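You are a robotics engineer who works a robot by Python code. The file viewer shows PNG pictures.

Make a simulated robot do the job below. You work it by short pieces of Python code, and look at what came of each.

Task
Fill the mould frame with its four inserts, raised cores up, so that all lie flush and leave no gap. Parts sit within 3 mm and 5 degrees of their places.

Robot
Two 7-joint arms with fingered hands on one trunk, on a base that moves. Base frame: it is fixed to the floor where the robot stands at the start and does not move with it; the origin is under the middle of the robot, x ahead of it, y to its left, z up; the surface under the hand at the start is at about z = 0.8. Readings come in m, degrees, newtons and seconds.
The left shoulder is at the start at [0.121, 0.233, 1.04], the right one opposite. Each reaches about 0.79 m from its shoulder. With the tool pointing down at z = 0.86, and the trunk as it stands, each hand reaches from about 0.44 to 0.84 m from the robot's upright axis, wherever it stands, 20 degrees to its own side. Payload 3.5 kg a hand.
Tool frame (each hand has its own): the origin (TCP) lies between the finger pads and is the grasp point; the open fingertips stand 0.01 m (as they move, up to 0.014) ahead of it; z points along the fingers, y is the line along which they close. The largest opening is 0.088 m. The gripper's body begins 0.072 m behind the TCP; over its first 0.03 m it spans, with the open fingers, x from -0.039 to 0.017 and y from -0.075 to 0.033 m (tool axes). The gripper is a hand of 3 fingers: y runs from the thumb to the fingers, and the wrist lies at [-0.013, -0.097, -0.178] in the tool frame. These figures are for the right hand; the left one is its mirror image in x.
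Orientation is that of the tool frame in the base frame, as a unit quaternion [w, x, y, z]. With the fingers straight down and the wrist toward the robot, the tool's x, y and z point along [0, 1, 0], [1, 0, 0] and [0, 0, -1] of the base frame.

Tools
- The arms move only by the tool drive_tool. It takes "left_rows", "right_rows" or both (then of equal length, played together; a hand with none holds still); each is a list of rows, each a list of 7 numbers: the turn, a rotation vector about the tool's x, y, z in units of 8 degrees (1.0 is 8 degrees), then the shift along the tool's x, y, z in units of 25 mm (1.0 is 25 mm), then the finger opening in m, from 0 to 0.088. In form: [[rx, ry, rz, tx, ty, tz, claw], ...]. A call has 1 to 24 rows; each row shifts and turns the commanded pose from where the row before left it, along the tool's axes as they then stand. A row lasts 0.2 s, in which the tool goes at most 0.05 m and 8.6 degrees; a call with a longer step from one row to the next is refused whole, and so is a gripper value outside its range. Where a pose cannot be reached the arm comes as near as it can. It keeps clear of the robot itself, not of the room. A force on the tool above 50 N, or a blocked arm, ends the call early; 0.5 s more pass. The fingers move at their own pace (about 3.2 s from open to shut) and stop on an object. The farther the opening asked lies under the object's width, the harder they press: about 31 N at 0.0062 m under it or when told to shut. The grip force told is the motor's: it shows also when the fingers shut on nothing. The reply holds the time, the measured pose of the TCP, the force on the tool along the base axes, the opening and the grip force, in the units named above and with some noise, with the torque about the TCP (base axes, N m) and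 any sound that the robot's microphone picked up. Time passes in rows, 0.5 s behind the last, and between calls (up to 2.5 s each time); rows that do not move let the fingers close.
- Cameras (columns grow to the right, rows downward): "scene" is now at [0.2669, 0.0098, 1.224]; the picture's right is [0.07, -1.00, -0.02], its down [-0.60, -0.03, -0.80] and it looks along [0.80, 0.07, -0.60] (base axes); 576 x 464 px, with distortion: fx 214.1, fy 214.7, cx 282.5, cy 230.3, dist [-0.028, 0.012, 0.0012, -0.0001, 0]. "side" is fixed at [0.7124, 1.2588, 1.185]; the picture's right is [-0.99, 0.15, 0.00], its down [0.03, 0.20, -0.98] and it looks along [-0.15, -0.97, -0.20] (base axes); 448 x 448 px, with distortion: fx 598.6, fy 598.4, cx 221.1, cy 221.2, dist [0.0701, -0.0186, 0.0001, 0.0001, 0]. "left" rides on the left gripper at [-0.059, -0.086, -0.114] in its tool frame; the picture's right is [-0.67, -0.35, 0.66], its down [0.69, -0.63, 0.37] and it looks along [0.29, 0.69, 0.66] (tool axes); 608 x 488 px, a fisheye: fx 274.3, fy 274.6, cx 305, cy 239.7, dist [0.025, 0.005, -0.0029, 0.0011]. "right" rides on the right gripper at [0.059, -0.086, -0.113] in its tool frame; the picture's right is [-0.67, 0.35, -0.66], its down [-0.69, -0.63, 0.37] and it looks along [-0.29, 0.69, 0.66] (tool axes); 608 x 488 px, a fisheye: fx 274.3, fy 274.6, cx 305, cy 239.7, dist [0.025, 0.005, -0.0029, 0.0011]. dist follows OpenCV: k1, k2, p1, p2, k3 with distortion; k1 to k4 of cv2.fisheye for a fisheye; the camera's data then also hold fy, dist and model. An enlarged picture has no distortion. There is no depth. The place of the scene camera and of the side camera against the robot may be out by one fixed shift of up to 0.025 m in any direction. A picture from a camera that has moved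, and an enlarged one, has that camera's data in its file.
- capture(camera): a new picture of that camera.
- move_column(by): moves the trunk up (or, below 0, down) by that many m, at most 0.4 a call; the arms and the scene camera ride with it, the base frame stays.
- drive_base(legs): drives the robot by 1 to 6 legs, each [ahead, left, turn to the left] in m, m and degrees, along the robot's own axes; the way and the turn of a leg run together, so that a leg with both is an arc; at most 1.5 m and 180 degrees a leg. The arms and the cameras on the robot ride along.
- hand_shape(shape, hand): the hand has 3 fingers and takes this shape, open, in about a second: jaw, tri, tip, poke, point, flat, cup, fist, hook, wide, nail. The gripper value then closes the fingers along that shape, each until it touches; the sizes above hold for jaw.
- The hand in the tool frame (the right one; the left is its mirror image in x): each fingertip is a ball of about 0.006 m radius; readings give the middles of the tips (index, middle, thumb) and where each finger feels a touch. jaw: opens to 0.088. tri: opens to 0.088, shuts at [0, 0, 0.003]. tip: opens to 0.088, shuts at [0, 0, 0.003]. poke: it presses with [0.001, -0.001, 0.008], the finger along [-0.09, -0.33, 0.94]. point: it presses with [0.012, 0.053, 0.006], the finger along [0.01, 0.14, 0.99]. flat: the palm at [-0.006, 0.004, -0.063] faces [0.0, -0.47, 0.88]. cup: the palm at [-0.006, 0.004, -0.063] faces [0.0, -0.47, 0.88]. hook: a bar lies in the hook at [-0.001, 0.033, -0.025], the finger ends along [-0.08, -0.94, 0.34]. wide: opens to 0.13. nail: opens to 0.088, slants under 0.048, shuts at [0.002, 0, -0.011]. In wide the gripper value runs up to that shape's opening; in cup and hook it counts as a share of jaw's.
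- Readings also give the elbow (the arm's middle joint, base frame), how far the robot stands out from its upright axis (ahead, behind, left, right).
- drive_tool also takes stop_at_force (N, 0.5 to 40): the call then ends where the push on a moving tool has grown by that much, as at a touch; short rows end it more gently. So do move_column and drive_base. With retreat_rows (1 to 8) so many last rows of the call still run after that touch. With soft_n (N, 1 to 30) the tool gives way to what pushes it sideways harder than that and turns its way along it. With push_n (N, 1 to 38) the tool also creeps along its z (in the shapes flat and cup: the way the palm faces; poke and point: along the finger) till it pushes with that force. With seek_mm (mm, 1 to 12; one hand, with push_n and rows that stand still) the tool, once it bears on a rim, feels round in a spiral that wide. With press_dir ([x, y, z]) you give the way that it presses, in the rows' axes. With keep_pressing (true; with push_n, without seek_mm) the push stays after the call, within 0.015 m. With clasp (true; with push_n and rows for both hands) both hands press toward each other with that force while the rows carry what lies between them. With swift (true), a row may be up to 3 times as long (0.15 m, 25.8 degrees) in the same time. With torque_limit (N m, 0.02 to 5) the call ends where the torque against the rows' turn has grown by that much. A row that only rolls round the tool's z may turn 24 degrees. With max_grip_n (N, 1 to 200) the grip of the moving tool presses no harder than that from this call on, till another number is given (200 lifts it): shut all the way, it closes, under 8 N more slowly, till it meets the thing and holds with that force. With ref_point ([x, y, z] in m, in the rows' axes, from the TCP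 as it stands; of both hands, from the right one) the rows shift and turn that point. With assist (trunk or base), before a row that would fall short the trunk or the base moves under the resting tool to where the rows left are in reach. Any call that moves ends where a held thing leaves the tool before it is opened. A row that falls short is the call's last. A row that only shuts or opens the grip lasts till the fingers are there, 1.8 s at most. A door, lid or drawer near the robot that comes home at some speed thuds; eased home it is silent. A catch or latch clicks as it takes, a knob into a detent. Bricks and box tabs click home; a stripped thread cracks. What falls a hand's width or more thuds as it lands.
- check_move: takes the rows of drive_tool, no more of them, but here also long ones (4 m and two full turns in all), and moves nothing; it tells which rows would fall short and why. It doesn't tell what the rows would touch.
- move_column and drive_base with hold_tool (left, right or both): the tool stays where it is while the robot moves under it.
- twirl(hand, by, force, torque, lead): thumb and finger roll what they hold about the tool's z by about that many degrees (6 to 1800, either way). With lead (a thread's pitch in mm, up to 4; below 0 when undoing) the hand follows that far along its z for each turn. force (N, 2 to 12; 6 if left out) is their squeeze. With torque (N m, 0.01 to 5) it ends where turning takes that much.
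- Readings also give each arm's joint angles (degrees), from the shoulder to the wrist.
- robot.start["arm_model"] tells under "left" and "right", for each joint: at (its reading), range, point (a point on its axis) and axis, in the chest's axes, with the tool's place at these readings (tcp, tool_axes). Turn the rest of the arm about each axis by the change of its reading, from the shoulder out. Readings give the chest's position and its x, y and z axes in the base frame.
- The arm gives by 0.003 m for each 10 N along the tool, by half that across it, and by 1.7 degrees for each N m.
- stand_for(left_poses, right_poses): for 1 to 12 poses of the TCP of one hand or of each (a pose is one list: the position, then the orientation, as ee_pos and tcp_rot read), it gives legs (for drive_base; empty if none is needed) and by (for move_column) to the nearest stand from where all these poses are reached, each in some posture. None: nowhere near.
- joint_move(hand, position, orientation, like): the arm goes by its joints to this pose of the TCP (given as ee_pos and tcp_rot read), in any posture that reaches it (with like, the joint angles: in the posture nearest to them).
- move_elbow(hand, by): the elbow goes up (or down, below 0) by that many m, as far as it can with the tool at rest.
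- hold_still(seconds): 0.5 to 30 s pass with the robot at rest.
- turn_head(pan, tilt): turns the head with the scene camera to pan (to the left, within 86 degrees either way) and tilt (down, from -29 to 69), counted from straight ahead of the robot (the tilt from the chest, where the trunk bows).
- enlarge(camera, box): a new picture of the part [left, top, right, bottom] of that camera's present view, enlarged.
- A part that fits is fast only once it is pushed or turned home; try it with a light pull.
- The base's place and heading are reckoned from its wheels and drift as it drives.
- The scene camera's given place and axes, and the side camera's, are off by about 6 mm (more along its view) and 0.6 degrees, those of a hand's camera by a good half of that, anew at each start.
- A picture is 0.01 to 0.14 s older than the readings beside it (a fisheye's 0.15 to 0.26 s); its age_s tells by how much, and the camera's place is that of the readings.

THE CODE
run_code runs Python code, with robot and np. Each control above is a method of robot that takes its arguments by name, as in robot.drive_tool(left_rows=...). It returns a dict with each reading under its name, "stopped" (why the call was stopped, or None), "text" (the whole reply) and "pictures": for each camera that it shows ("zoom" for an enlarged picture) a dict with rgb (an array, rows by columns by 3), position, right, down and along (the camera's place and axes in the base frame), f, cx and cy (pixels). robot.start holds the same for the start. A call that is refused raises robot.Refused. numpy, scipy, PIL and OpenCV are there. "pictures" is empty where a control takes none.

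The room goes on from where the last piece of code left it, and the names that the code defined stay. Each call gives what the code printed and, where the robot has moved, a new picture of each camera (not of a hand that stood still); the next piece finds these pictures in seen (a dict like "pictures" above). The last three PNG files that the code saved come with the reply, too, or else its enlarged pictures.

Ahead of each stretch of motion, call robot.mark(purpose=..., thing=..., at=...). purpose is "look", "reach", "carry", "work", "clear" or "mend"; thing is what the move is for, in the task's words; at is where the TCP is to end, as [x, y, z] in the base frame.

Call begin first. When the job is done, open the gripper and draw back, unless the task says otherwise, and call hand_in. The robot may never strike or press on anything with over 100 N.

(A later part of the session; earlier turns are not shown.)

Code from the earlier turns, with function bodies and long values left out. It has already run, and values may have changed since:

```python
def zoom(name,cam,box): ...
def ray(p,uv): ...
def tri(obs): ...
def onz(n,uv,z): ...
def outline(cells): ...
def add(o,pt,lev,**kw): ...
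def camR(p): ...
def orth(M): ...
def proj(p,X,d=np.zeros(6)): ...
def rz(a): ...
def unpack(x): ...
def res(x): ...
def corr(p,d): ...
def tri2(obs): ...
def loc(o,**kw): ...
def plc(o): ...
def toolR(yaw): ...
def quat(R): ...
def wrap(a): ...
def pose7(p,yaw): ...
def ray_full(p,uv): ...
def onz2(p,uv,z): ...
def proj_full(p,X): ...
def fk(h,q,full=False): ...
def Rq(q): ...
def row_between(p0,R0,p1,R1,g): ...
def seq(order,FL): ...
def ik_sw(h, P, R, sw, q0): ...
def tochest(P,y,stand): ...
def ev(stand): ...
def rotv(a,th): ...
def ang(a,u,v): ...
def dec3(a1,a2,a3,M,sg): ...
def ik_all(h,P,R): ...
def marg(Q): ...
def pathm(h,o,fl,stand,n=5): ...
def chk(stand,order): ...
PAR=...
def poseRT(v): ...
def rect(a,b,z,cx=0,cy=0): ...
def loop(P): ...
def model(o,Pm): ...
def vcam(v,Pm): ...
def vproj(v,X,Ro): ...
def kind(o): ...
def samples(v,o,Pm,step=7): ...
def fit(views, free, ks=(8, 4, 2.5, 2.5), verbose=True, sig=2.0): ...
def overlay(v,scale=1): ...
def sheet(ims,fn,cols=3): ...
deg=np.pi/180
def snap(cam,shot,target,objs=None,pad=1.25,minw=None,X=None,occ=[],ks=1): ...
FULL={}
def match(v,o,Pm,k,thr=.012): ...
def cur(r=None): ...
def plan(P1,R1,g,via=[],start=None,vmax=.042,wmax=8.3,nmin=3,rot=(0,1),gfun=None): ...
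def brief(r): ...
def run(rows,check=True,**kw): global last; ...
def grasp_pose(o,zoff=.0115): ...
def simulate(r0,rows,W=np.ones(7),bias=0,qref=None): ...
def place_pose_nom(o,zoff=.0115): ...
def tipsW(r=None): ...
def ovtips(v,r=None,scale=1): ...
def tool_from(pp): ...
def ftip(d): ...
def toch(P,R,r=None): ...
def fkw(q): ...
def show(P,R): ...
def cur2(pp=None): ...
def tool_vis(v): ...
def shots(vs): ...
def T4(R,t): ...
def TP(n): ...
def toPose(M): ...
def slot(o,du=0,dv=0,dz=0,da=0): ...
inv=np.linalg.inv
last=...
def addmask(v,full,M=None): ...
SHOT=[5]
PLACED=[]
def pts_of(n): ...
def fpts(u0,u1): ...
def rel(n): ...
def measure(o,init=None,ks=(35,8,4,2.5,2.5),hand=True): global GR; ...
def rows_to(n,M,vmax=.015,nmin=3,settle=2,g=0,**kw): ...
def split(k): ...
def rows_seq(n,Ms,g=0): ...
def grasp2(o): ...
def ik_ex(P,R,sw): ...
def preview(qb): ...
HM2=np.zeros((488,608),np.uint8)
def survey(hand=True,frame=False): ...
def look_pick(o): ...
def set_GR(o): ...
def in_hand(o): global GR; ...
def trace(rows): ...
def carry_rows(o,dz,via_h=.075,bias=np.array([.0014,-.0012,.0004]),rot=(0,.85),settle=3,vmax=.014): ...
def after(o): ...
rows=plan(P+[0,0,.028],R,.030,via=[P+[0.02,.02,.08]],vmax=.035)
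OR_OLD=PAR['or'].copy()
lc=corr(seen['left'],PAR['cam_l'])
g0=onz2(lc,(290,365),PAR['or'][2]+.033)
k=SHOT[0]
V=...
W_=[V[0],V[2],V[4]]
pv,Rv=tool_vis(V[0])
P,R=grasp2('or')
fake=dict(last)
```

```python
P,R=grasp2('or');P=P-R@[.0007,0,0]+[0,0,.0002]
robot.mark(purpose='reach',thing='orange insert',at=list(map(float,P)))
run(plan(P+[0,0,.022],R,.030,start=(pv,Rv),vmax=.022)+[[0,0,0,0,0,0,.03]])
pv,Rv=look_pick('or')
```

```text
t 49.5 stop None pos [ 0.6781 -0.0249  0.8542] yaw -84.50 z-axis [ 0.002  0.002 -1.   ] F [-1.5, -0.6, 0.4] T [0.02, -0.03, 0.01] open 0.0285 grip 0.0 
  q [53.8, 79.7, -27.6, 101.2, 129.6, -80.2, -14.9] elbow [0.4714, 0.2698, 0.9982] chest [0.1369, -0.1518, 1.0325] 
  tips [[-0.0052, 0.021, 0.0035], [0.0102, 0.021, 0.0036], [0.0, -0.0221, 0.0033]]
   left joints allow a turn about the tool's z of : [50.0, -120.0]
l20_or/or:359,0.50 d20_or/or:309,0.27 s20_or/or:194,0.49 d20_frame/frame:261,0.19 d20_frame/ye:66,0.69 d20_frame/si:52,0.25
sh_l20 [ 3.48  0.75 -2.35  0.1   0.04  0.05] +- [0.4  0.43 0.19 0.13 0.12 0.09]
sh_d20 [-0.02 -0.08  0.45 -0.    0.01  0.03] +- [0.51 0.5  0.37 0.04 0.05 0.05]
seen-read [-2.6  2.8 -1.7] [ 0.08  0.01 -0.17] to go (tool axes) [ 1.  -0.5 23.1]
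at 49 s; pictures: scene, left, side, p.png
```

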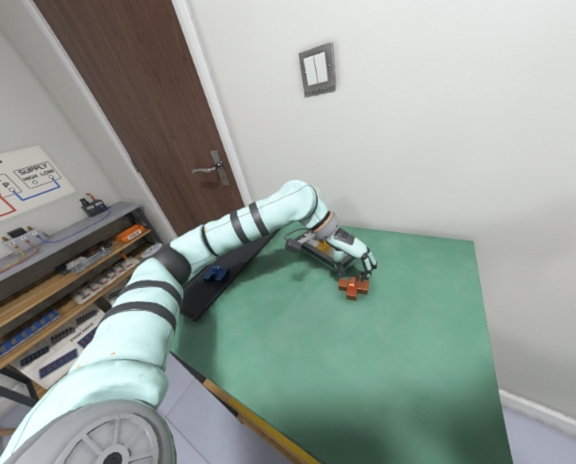

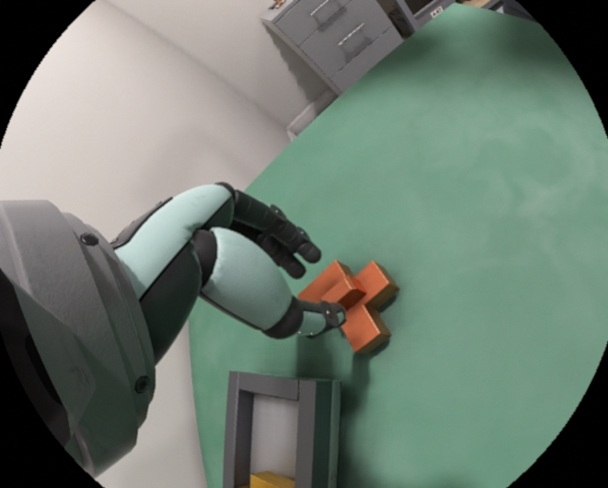

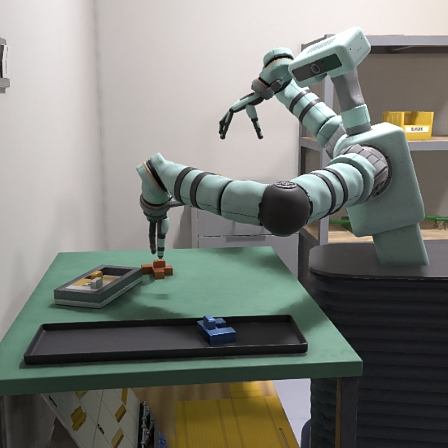

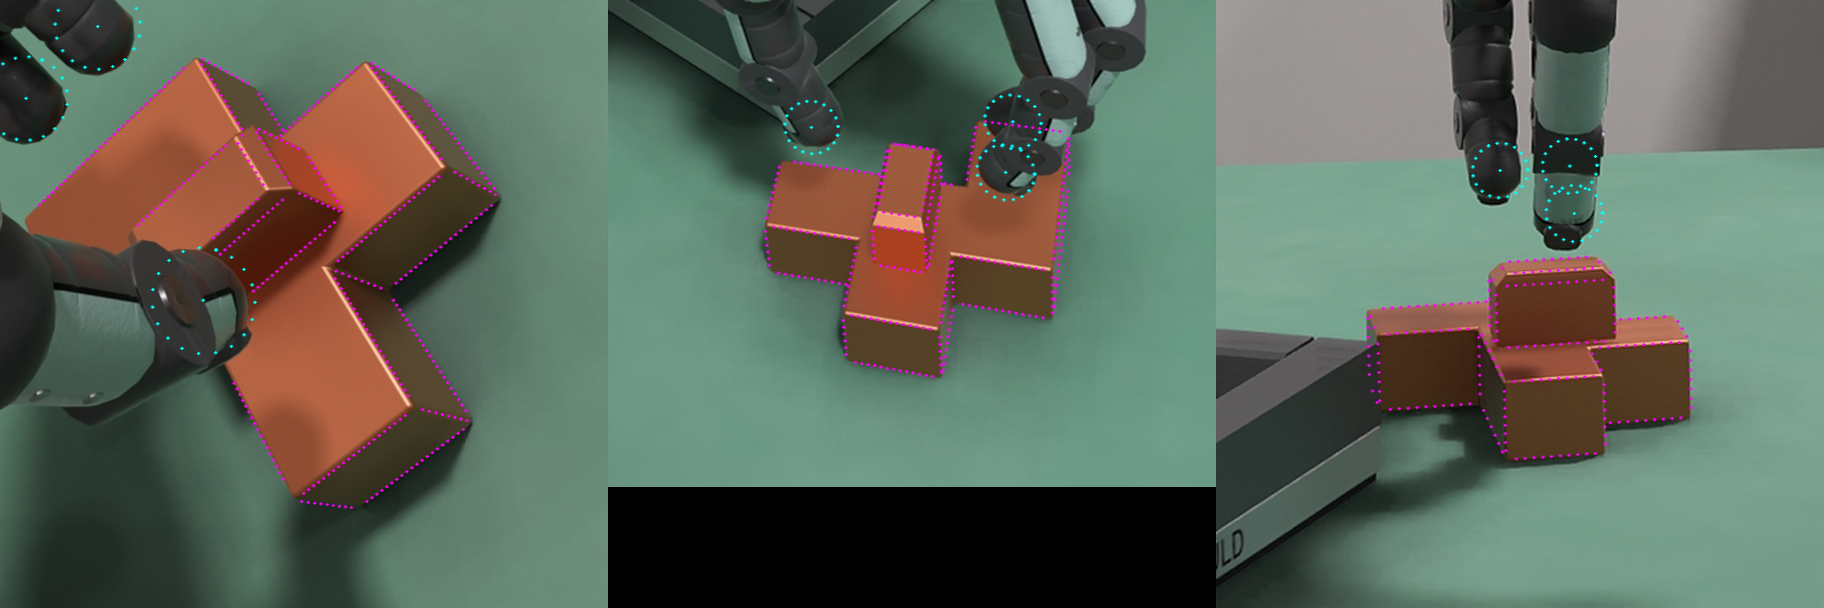

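```python
P,R=grasp2('or');P=P-R@[.0017,.0003,0]+[0,0,.0002]
r_=run(plan(P,R,.030,start=(pv,Rv),vmax=.012),stop_at_force=5)
def still_there(o):
    SHOT[0]+=1;v=snap('s',SHOT[0],o,minw=75);match(v,o,PAR,35);print('side shift',v['shift']);return np.abs(v['shift']).max()<=3
if r_ and not r_['stopped'] and still_there('or'):
    run([[0,0,0,0,0,0,0]]*2,check=False,max_grip_n=20)
    SHOT[0]+=1;vt=[snap(c_,SHOT[0],'or',pad=1.2,minw=50) for c_ in 'lds'];sheet([overlay(v,608/v['p']['rgb'].shape[1]) for v in vt],'p.png',3)
```

```text
t 50.8 stop None pos [ 0.6796 -0.0227  0.8302] yaw -84.15 z-axis [ 0.002  0.002 -1.   ] F [-0.1, 0.2, -0.1] T [0.0, -0.02, -0.02] open 0.0285 grip 0.0 
  q [51.1, 78.5, -27.8, 101.2, 126.9, -77.6, -16.5] elbow [0.4685, 0.2714, 0.9861] chest [0.137, -0.1518, 1.0325] 
  tips [[-0.0052, 0.021, 0.0035], [0.0102, 0.021, 0.0036], [0.0, -0.0221, 0.0033]]
   left joints allow a turn about the tool's z of : [60.0, -120.0]
side shift [1 1]
t 52.6 stop None pos [ 0.6792 -0.0222  0.8298] yaw -84.04 z-axis [ 0.002  0.002 -1.   ] F [-1.1, 0.2, 0.3] T [-0.1, 0.04, 0.01] open 0.0048 grip 19.9 
  q [50.9, 78.5, -27.7, 101.2, 126.9, -77.5, -16.6] elbow [0.4693, 0.2714, 0.9855] chest [0.1369, -0.1517, 1.0325] 
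  tips [[-0.0041, 0.0066, 0.0046], [0.0105, 0.0091, 0.0035], [0.0006, -0.0111, 0.0024]]
   left_mean force : [0.02, -0.37, 0.21]
   left_touch : [[-0.0051, 0.0038, 0.0037], [0.01, 0.0041, 0.0028], [0.001, -0.0084, 0.0012]]
   right_mean force : [0.23, 0.12, -0.09]
   left joints allow a turn about the tool's z of : [60.0, -120.0]
at 53 s; pictures: scene, left, side, p.png
```

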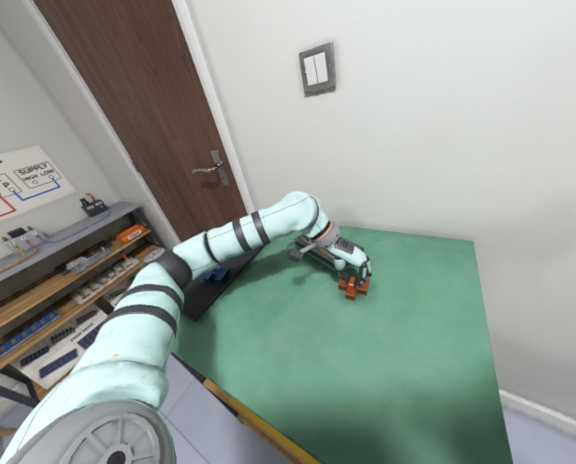

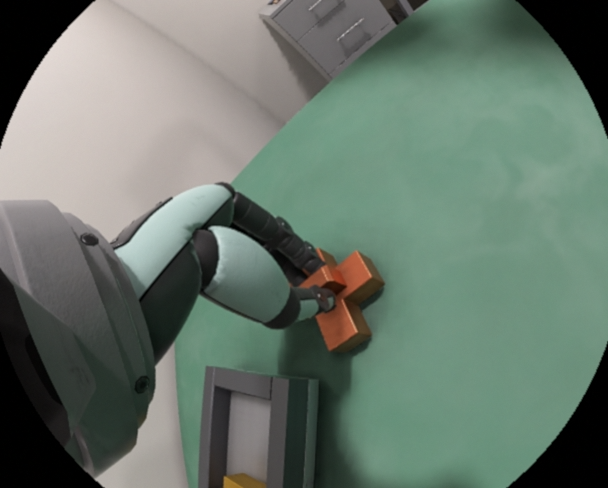

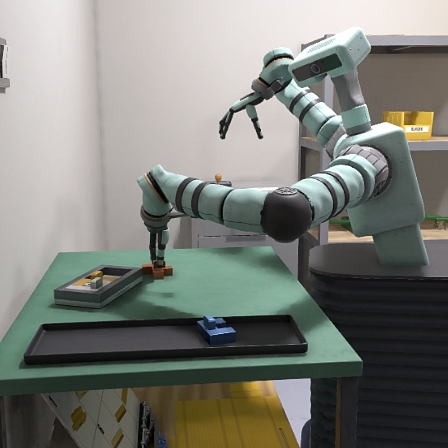

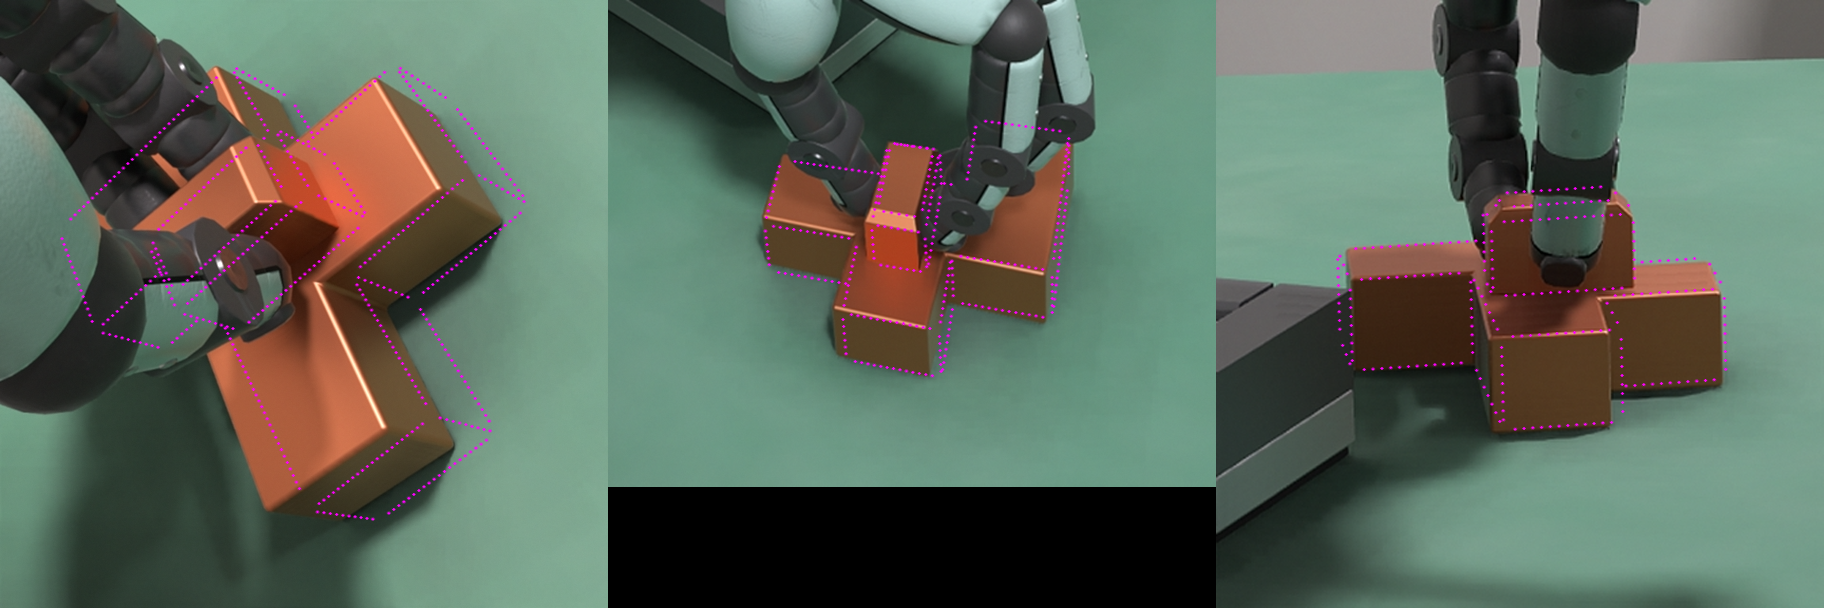

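```python
GR=set_GR('or');n=in_hand('or')
Tg=slot('or')@inv(GR)
robot.mark(purpose='carry',thing='orange insert',at=list(map(float,Tg[:3,3])))
p,R=cur();run(plan(p+[0.004,.003,.058],rz(5*deg)@R,0,via=[p+[0,0,.04]],vmax=.022,rot=(.55,1)))
n=in_hand('or')
Tg=slot('or',du=-.002,dz=.025)@inv(GR);P=Tg[:3,3]+[.0014,-.0012,.0004]
rows=plan(P,Tg[:3,:3],0,via=[P+[-.012,-.012,.035],P+[0,0,.018]],rot=(0,.8),vmax=.015)+[[0]*7]*3
print(trace(rows).round(3))
if last['left_force'][2]<-2 and abs(GR[2,2])>.985 and still_there('frame') and run(rows): n,vs=measure('or',init=toPose(slot('or',du=-.002,dz=.025)))
```

```text
l23_or@23/or@23:299,0.62
or@23 [685.83 -21.13 799.79   1.87   0.83   1.97] +- [0.08 0.11 0.2  0.2  0.17 0.11]
core in tool [ 2.97 -1.1  13.64] [ 0.013  0.032 -0.999] [0.997 0.069 0.015]
t 54.0 stop None pos [ 0.6832 -0.0197  0.8894] yaw -79.09 z-axis [ 0.    -0.002 -1.   ] F [-0.8, 0.7, -3.0] T [0.05, 0.02, 0.01] open 0.0048 grip 19.4 
  q [56.9, 83.2, -27.0, 102.0, 131.1, -80.6, -8.1] elbow [0.4663, 0.2763, 1.0186] chest [0.1374, -0.1516, 1.0324] 
  tips [[-0.0041, 0.0066, 0.0046], [0.01, 0.008, 0.0023], [0.0006, -0.0111, 0.0024]]
   left_touch : [[-0.0053, 0.0035, 0.004], [0.0096, 0.0051, 0.0031], [0.0005, -0.008, 0.0019]]
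   left joints allow a turn about the tool's z of : [50.0, -120.0]
l24_or@24/or@24:322,0.49
or@24 [690.03 -17.31 858.44   3.53   1.65   8.22] +- [0.08 0.09 0.17 0.19 0.17 0.11]
core in tool [ 2.78 -1.66 13.95] [ 0.018  0.067 -0.998] [0.999 0.045 0.021]
[[  0.688  -0.017   0.89  -76.398]
 [  0.697  -0.01    0.891 -71.011]
 [  0.709  -0.002   0.893 -64.278]
 [  0.721   0.006   0.894 -57.546]
 [  0.733   0.014   0.895 -50.815]
 [  0.745   0.022   0.896 -44.082]
 [  0.757   0.03    0.897 -37.348]
 [  0.768   0.038   0.897 -30.611]
 [  0.78    0.046   0.895 -23.87 ]
 [  0.786   0.052   0.884 -23.061]
 [  0.788   0.054   0.873 -23.061]
 [  0.788   0.054   0.867 -23.061]
 [  0.788   0.054   0.867 -23.061]
 [  0.788   0.054   0.867 -23.061]
 [  0.788   0.054   0.867 -23.061]]
side shift [-1  0]
t 57.7 stop None pos [0.787  0.0527 0.8679] yaw -23.14 z-axis [ 0.07  -0.009 -0.997] F [-0.1, 0.6, -3.4] T [-0.02, 0.02, 0.02] open 0.0047 grip 20.0 
  q [56.7, 86.8, -34.5, 98.5, 90.1, -64.7, 43.9] elbow [0.4608, 0.2841, 1.03] chest [0.1376, -0.1515, 1.0324] 
  tips [[-0.0046, 0.0077, 0.0037], [0.0096, 0.008, 0.003], [-0.001, -0.0115, 0.0013]]
   left_mean force : [0.09, -0.14, -4.12]
   left_touch : [[-0.005, 0.0052, 0.0039], [0.0093, 0.004, 0.0026], [-0.0009, -0.0085, 0.0019]]
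   right_mean force : [-0.03, -0.08, -0.05]
   left joints allow a turn about the tool's z of : [110.0, -90.0]
l26_or@26/frame:136,0.20 l26_or@26/or@26:340,0.35 l26_or@26/ye:157,0.94 l26_or@26/si:58,0.62 l26_fa/frame:417,0.14 l26_fa/or@26:148,0.21 l26_fa/ye:126,0.52 l26_fa/si:202,0.39 l26_fb/frame:524,0.23 l26_fb/or@26:182,0.21 l26_fb/ye:61,0.32 l26_fb/si:27,0.40 d26_all/frame:370,0.16 d26_all/or@26:150,0.49 d26_all/ye:65,0.33 d26_all/si:83,0.24 s26_or@26/frame:213,0.15 s26_or@26/or@26:157,0.52 s26_or@26/ye:90,0.59 s26_or@26/si:117,0.44 s26_all/frame:264,0.18 s26_all/or@26:123,0.44 s26_all/ye:66,0.55 s26_all/si:93,0.39
sh_l26 [ 0.82  0.92 -0.94  0.1   0.01 -0.15] +- [0.16 0.14 0.07 0.04 0.05 0.03]
sh_d26 [-0.3  -0.45 -0.23 -0.04  0.02  0.01] +- [0.99 0.95 0.52 0.08 0.09 0.08]
or@26 [785.98  60.22 835.69   0.32  -0.37  70.08] +- [0.06 0.05 0.06 0.11 0.11 0.09]
or@26 off slot (u,v,z) mm [-4.46  1.56 24.83] rot deg [-0.22 -0.44  5.73]
tool seen [0.7851 0.054  0.8659] minus read [-1.9  1.3 -2. ] [-0.09  0.07  0.09] core in tool [ 1.49 -2.33 13.16] piece z in tool [ 0.01   0.064 -0.998]
at 58 s; pictures: scene, left, side, p.png, m.png
```

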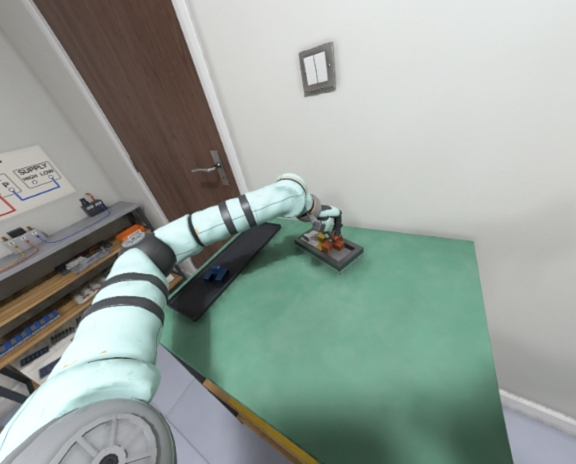

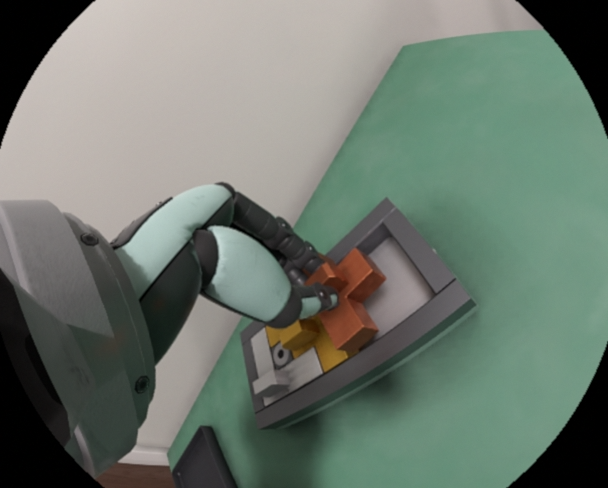

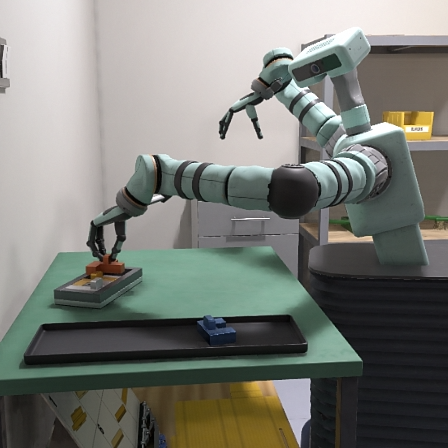

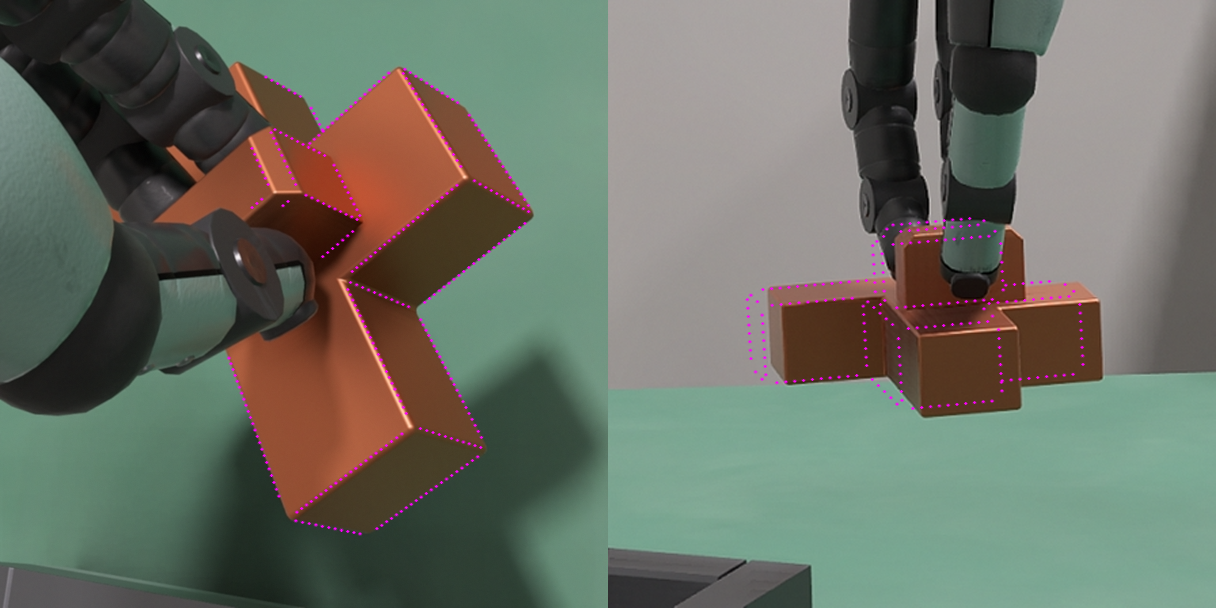

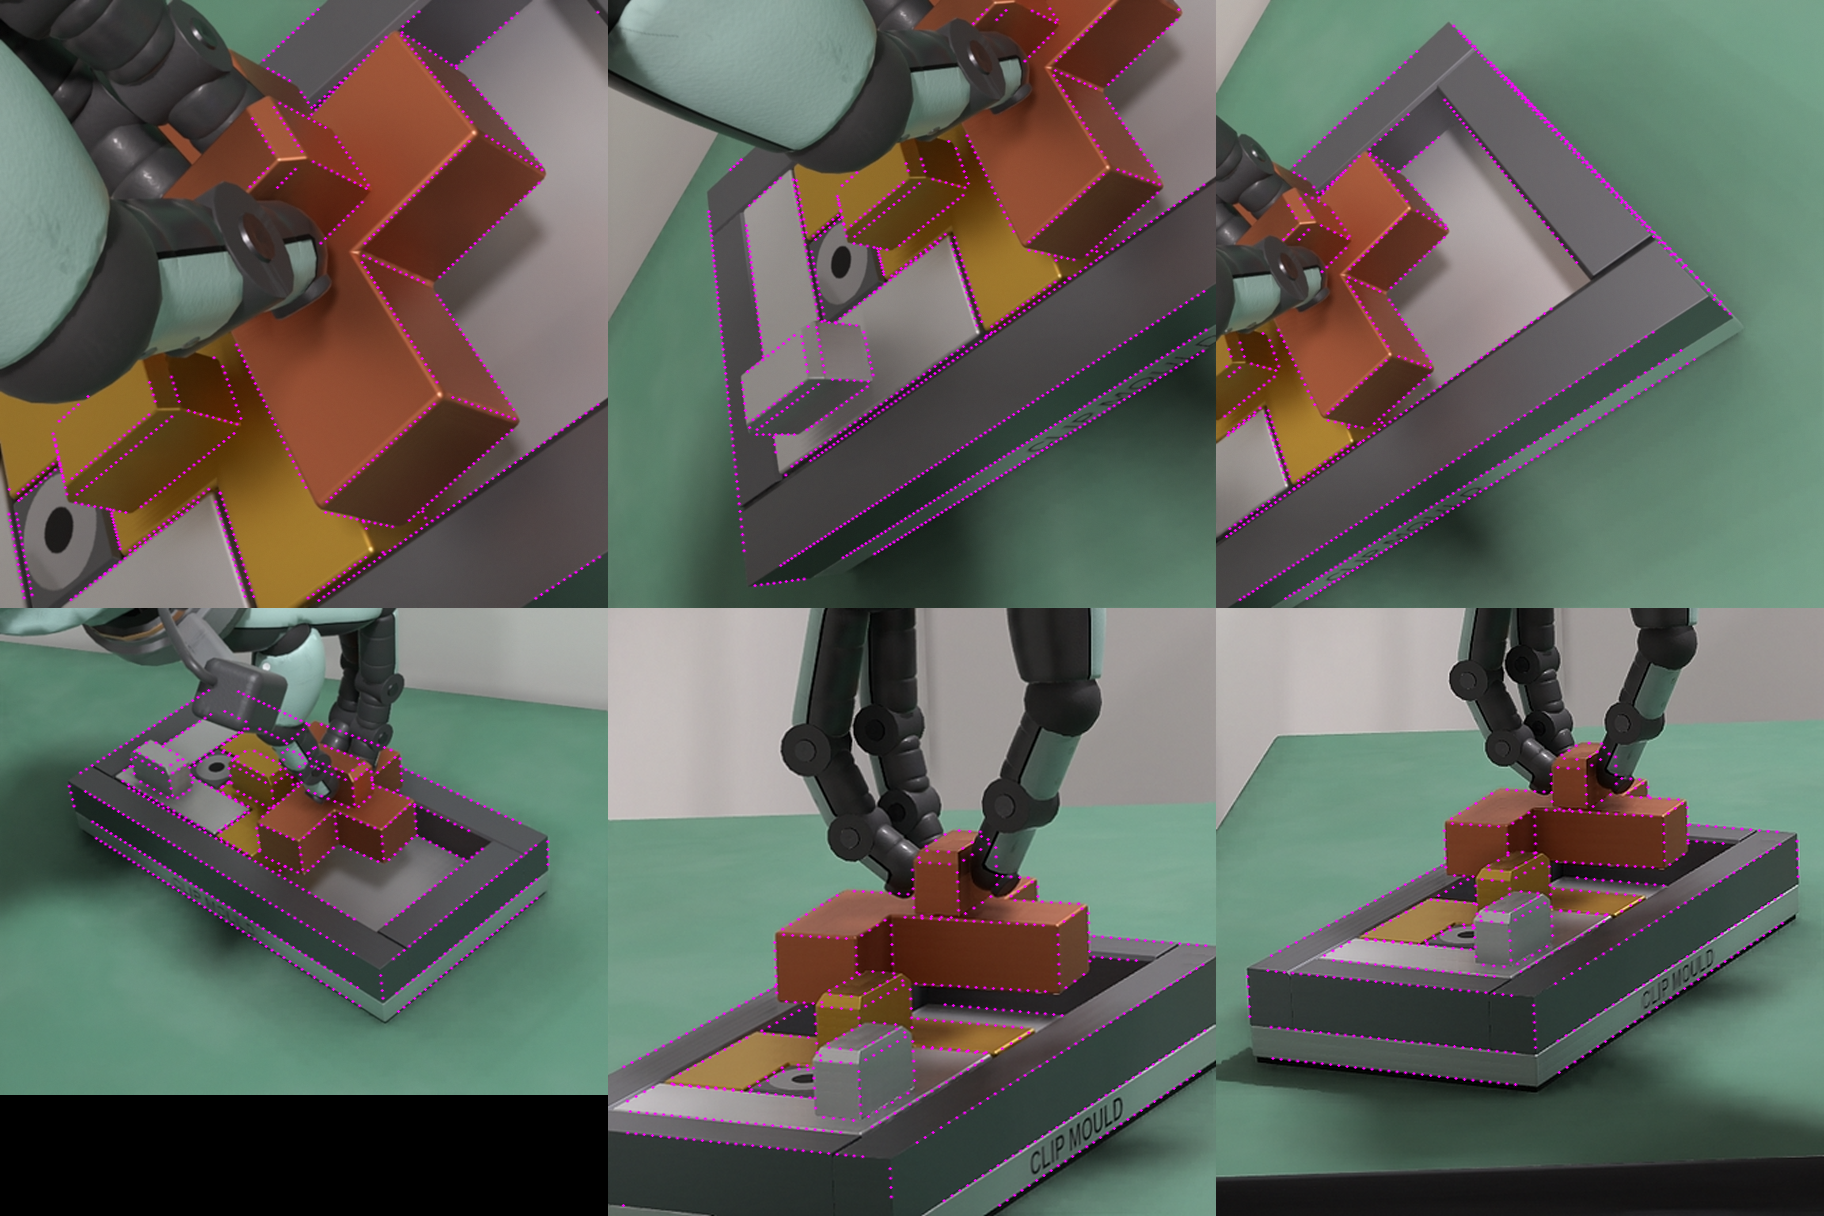

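```python
M=slot('or',du=-.0012,dv=-.0002,dz=.0192)
run(rows_to(n,M,nmin=4,settle=2),stop_at_force=4)
n,vs=measure('or',init=toPose(M));split(SHOT[0])
```

```text
t 59.0 stop None pos [0.7884 0.0556 0.8618] yaw -28.36 z-axis [ 0.06  -0.022 -0.998] F [0.0, 0.2, -3.4] T [-0.01, 0.01, 0.02] open 0.0047 grip 20.1 
  q [55.2, 86.2, -33.3, 95.3, 95.4, -62.0, 32.8] elbow [0.461, 0.2833, 1.025] chest [0.1376, -0.1515, 1.0324] 
  tips [[-0.0046, 0.0077, 0.0037], [0.0096, 0.008, 0.003], [-0.001, -0.0115, 0.0013]]
   left_mean force : [-0.07, 0.07, -4.08]
   left_touch : [[-0.0049, 0.0054, 0.0045], [0.0087, 0.0046, 0.0032], [-0.0008, -0.0078, 0.0025]]
   right_mean force : [-0.24, -0.16, -0.15]
   left joints allow a turn about the tool's z of : [100.0, -100.0]
l27_or@27/frame:145,0.14 l27_or@27/or@27:336,0.44 l27_or@27/ye:166,1.04 l27_or@27/si:46,0.63 l27_fa/frame:422,0.16 l27_fa/or@27:120,0.28 l27_fa/ye:121,0.41 l27_fa/si:196,0.41 l27_fb/frame:424,0.11 l27_fb/or@27:179,0.22 l27_fb/ye:66,0.41 l27_fb/si:35,0.42 d27_all/frame:373,0.18 d27_all/or@27:145,0.46 d27_all/ye:61,0.53 d27_all/si:81,0.20 s27_or@27/frame:233,0.12 s27_or@27/or@27:157,0.45 s27_or@27/ye:89,0.66 s27_or@27/si:118,0.49 s27_all/frame:247,0.15 s27_all/or@27:123,0.37 s27_all/ye:66,0.55 s27_all/si:94,0.36
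sh_l27 [ 0.78  2.07 -2.75 -0.03  0.02 -0.21] +- [0.17 0.14 0.07 0.04 0.05 0.03]
sh_d27 [-0.42 -0.74 -0.28 -0.06  0.02  0.  ] +- [1.01 0.99 0.53 0.08 0.09 0.08]
or@27 [788.93  62.19 830.54  -0.9    0.44  63.48] +- [0.06 0.05 0.06 0.11 0.12 0.09]
or@27 off slot (u,v,z) mm [-1.92 -0.27 19.66] rot deg [-0.    1.   -0.87]
tool seen [0.7878 0.0567 0.861 ] minus read [-0.6  1.1 -0.8] [-0.17 -0.   -0.04] core in tool [ 1.48 -2.3  13.29] piece z in tool [ 0.024  0.064 -0.998]
l or@27 off slot (u,v,z) mm [-1.92 -0.25 19.58] rot deg [ 0.23  1.13 -0.9 ]
     tool [0.7878 0.0567 0.861 ] core in tool [ 1.5  -2.25 13.37] [ 0.026  0.068 -0.997] [ 0.999 -0.034  0.023]
ds or@27 off slot (u,v,z) mm [-2.07 -0.33 19.6 ] rot deg [-0.09  0.85 -0.81]
d or@27 off slot (u,v,z) mm [-2.18 -0.1  19.78] rot deg [ 0.13  0.71 -0.79]
s or@27 off slot (u,v,z) mm [-1.82 -0.24 19.69] rot deg [-0.18  0.92 -0.65]
lds or@27 off slot (u,v,z) mm [-1.93 -0.27 19.66] rot deg [-0.    1.01 -0.88]
     tool [0.7878 0.0567 0.861 ] core in tool [ 1.48 -2.3  13.29] [ 0.024  0.064 -0.998] [ 0.999 -0.034  0.022]
at 59 s; pictures: scene, left, side, m.png
```

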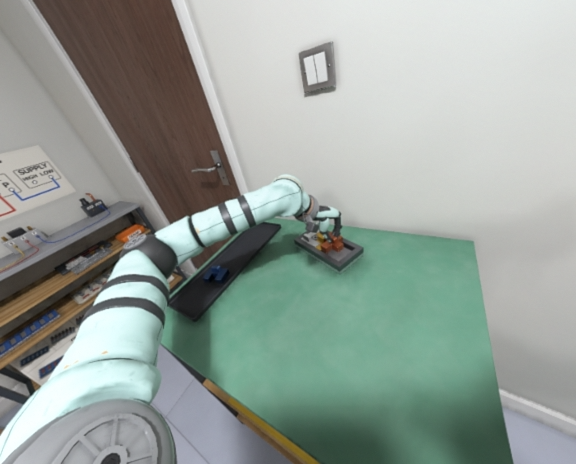

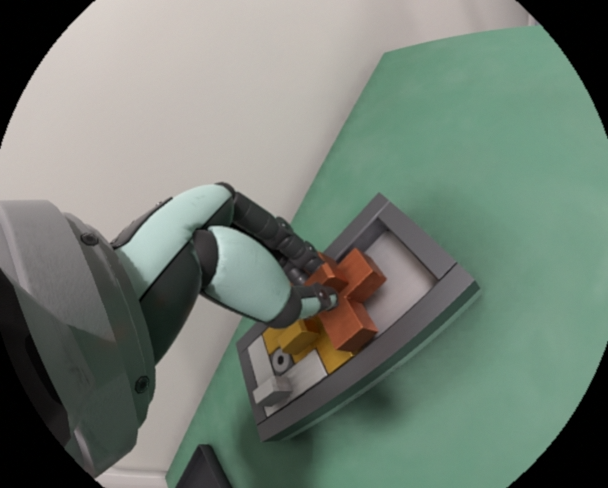

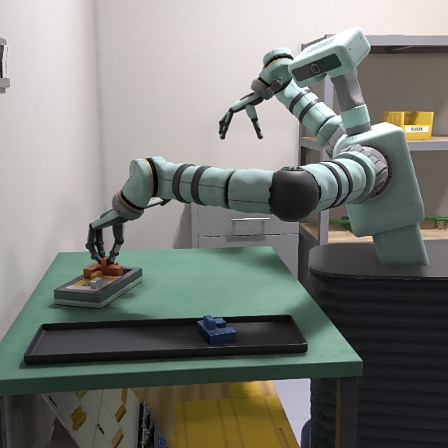

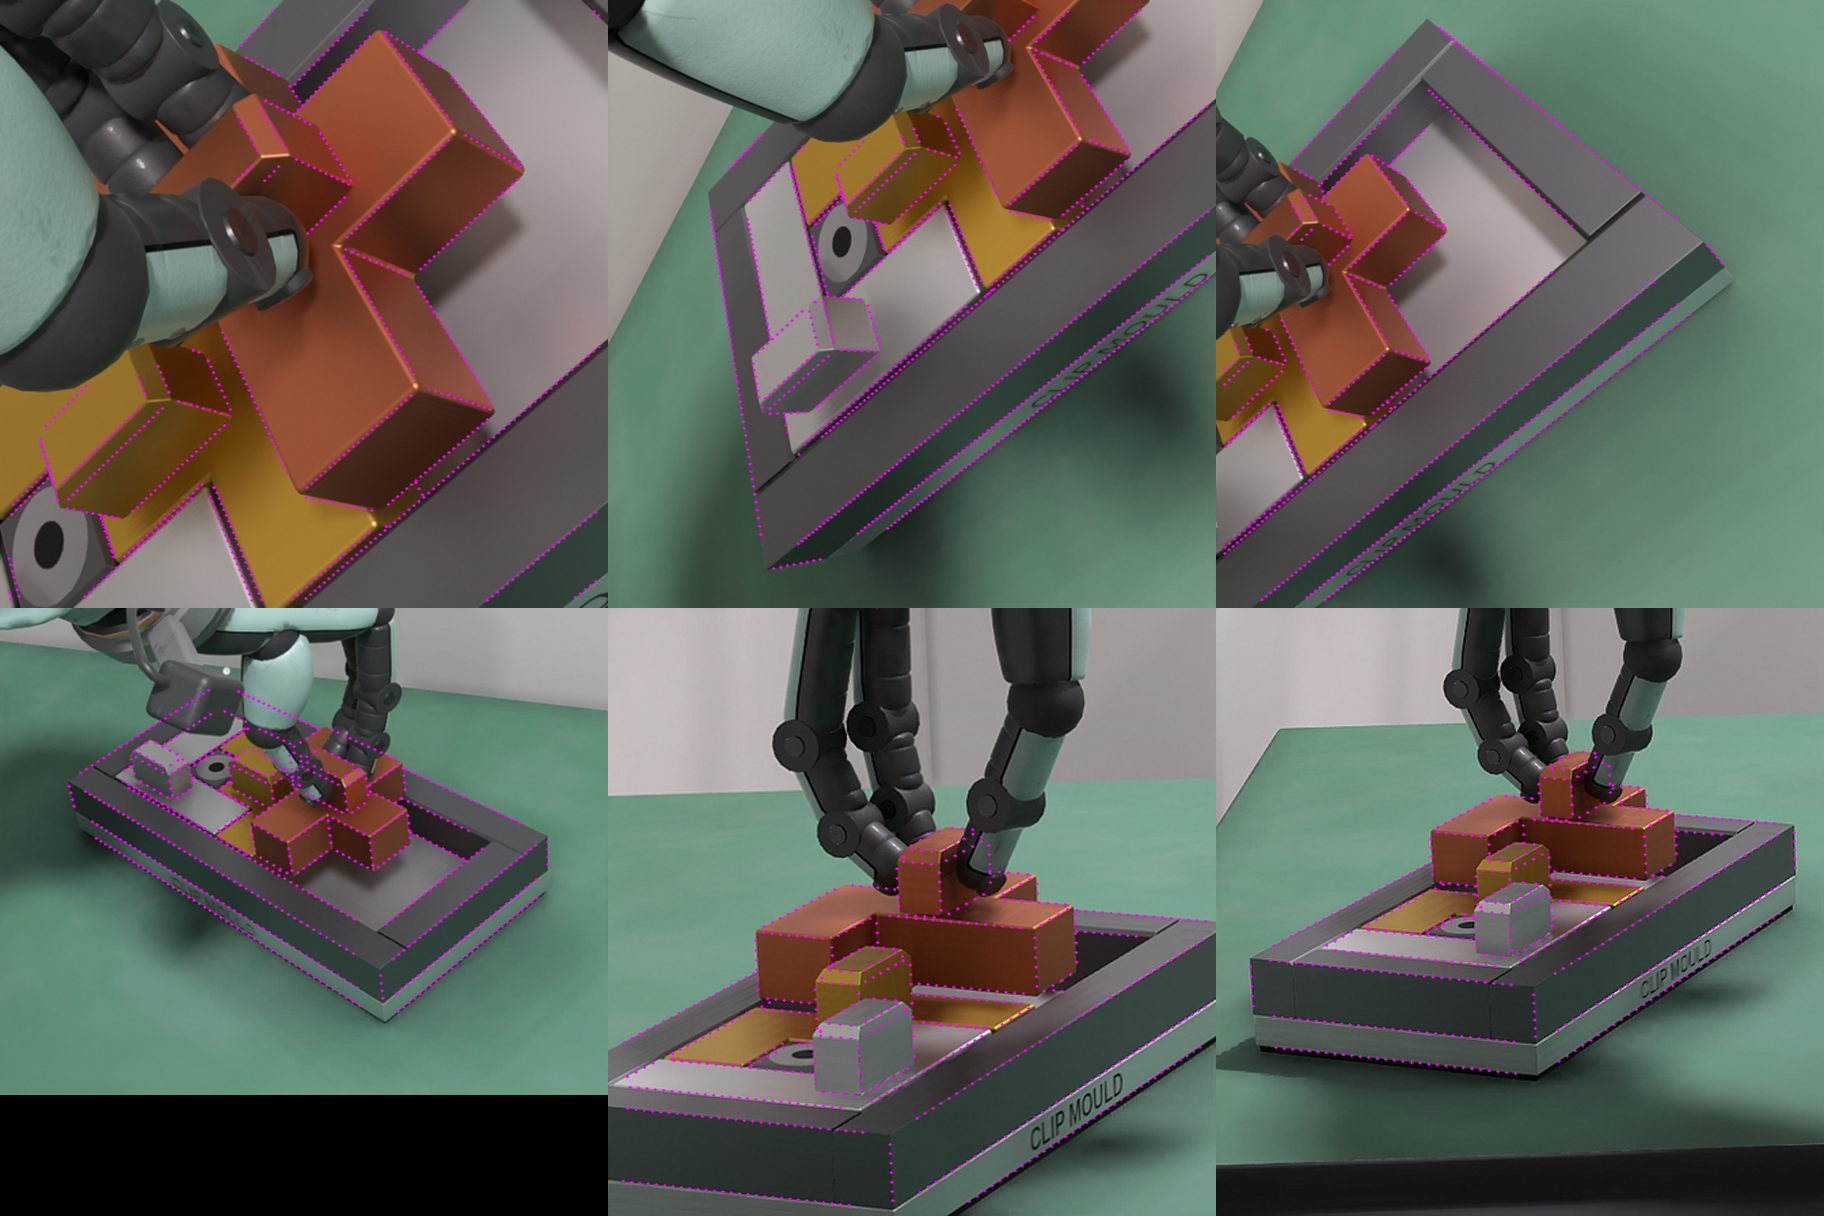

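```python
Ms=[slot('or',du=a/1000,dv=b/1000,dz=z/1000) for z,a,b in((19.3,-1.2,-.15),(18.6,-1,-.15),(17.5,-1,-.15),(16.2,-1,-.15),(14.5,-.8,0),(12.3,-.4,0),(9.5,0,0),(6.5,.4,0),(3.8,.7,0),(1.6,.7,0),(.4,.7,0),(0,.7,0))]
run(rows_seq(n,Ms),stop_at_force=6)
n,vs=after('or')
```

```text
t 61.2 stop stopped in row 8 (left hand): the force on the tool changed by as much as was asked; the commanded pose now lies on the row's line, as far along as the tool got pos [0.7894 0.0557 0.8565] yaw -27.99 z-axis [ 0.072 -0.008 -0.997] F [1.5, -1.2, -2.6] T [-0.06, 0.02, 0.0] open 0.0047 grip 20.2 
  q [54.8, 86.0, -33.7, 95.9, 92.9, -61.6, 34.3] elbow [0.4606, 0.2837, 1.0237] chest [0.1376, -0.1517, 1.0324] 
  tips [[-0.0049, 0.0086, 0.0037], [0.0097, 0.009, 0.004], [0.0004, -0.0109, 0.0017]]
   left_touch : [[-0.005, 0.0068, 0.0045], [0.0095, 0.006, 0.0027], [-0.0008, -0.006, 0.0017]]
   left joints allow a turn about the tool's z of : [100.0, -100.0]
   stopped in row 8 (left hand) : the force on the tool changed by as much as was asked; the commanded pose now lies on the row's line, as far along as the tool got
l28_or@28/frame:107,0.18 l28_or@28/or@28:310,0.47 l28_or@28/ye:119,0.61 l28_or@28/si:37,0.94 l28_fa/frame:415,0.15 l28_fa/or@28:117,0.34 l28_fa/ye:114,0.49 l28_fa/si:198,0.39 l28_fb/frame:411,0.17 l28_fb/or@28:163,0.36 l28_fb/ye:56,0.77 l28_fb/si:34,0.32 d28_all/frame:381,0.17 d28_all/or@28:137,0.45 d28_all/ye:54,0.86 d28_all/si:72,0.29 s28_or@28/frame:240,0.31 s28_or@28/or@28:122,0.50 s28_or@28/ye:94,0.81 s28_or@28/si:117,0.39 s28_all/frame:250,0.17 s28_all/or@28:95,0.48 s28_all/ye:67,0.55 s28_all/si:93,0.36
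sh_l28 [ 0.78  1.24 -0.65  0.01 -0.01 -0.2 ] +- [0.17 0.13 0.07 0.04 0.05 0.03]
sh_d28 [ 0.08 -0.45 -0.29 -0.04 -0.01  0.02] +- [1.02 1.01 0.55 0.08 0.09 0.08]
or@28 [788.36  63.25 824.48   1.39   4.67  63.44] +- [0.08 0.06 0.07 0.11 0.12 0.1 ]
or@28 off slot (u,v,z) mm [-1.21  0.72 13.23] rot deg [ 4.8   0.81 -0.91]
tool seen [0.7882 0.0568 0.8544] minus read [-1.2  1.1 -2.1] [-0.08  0.19  0.08] core in tool [ 1.62 -2.17 12.88] piece z in tool [ 0.041  0.148 -0.988]
at 61 s; pictures: scene, left, side, m.png
```

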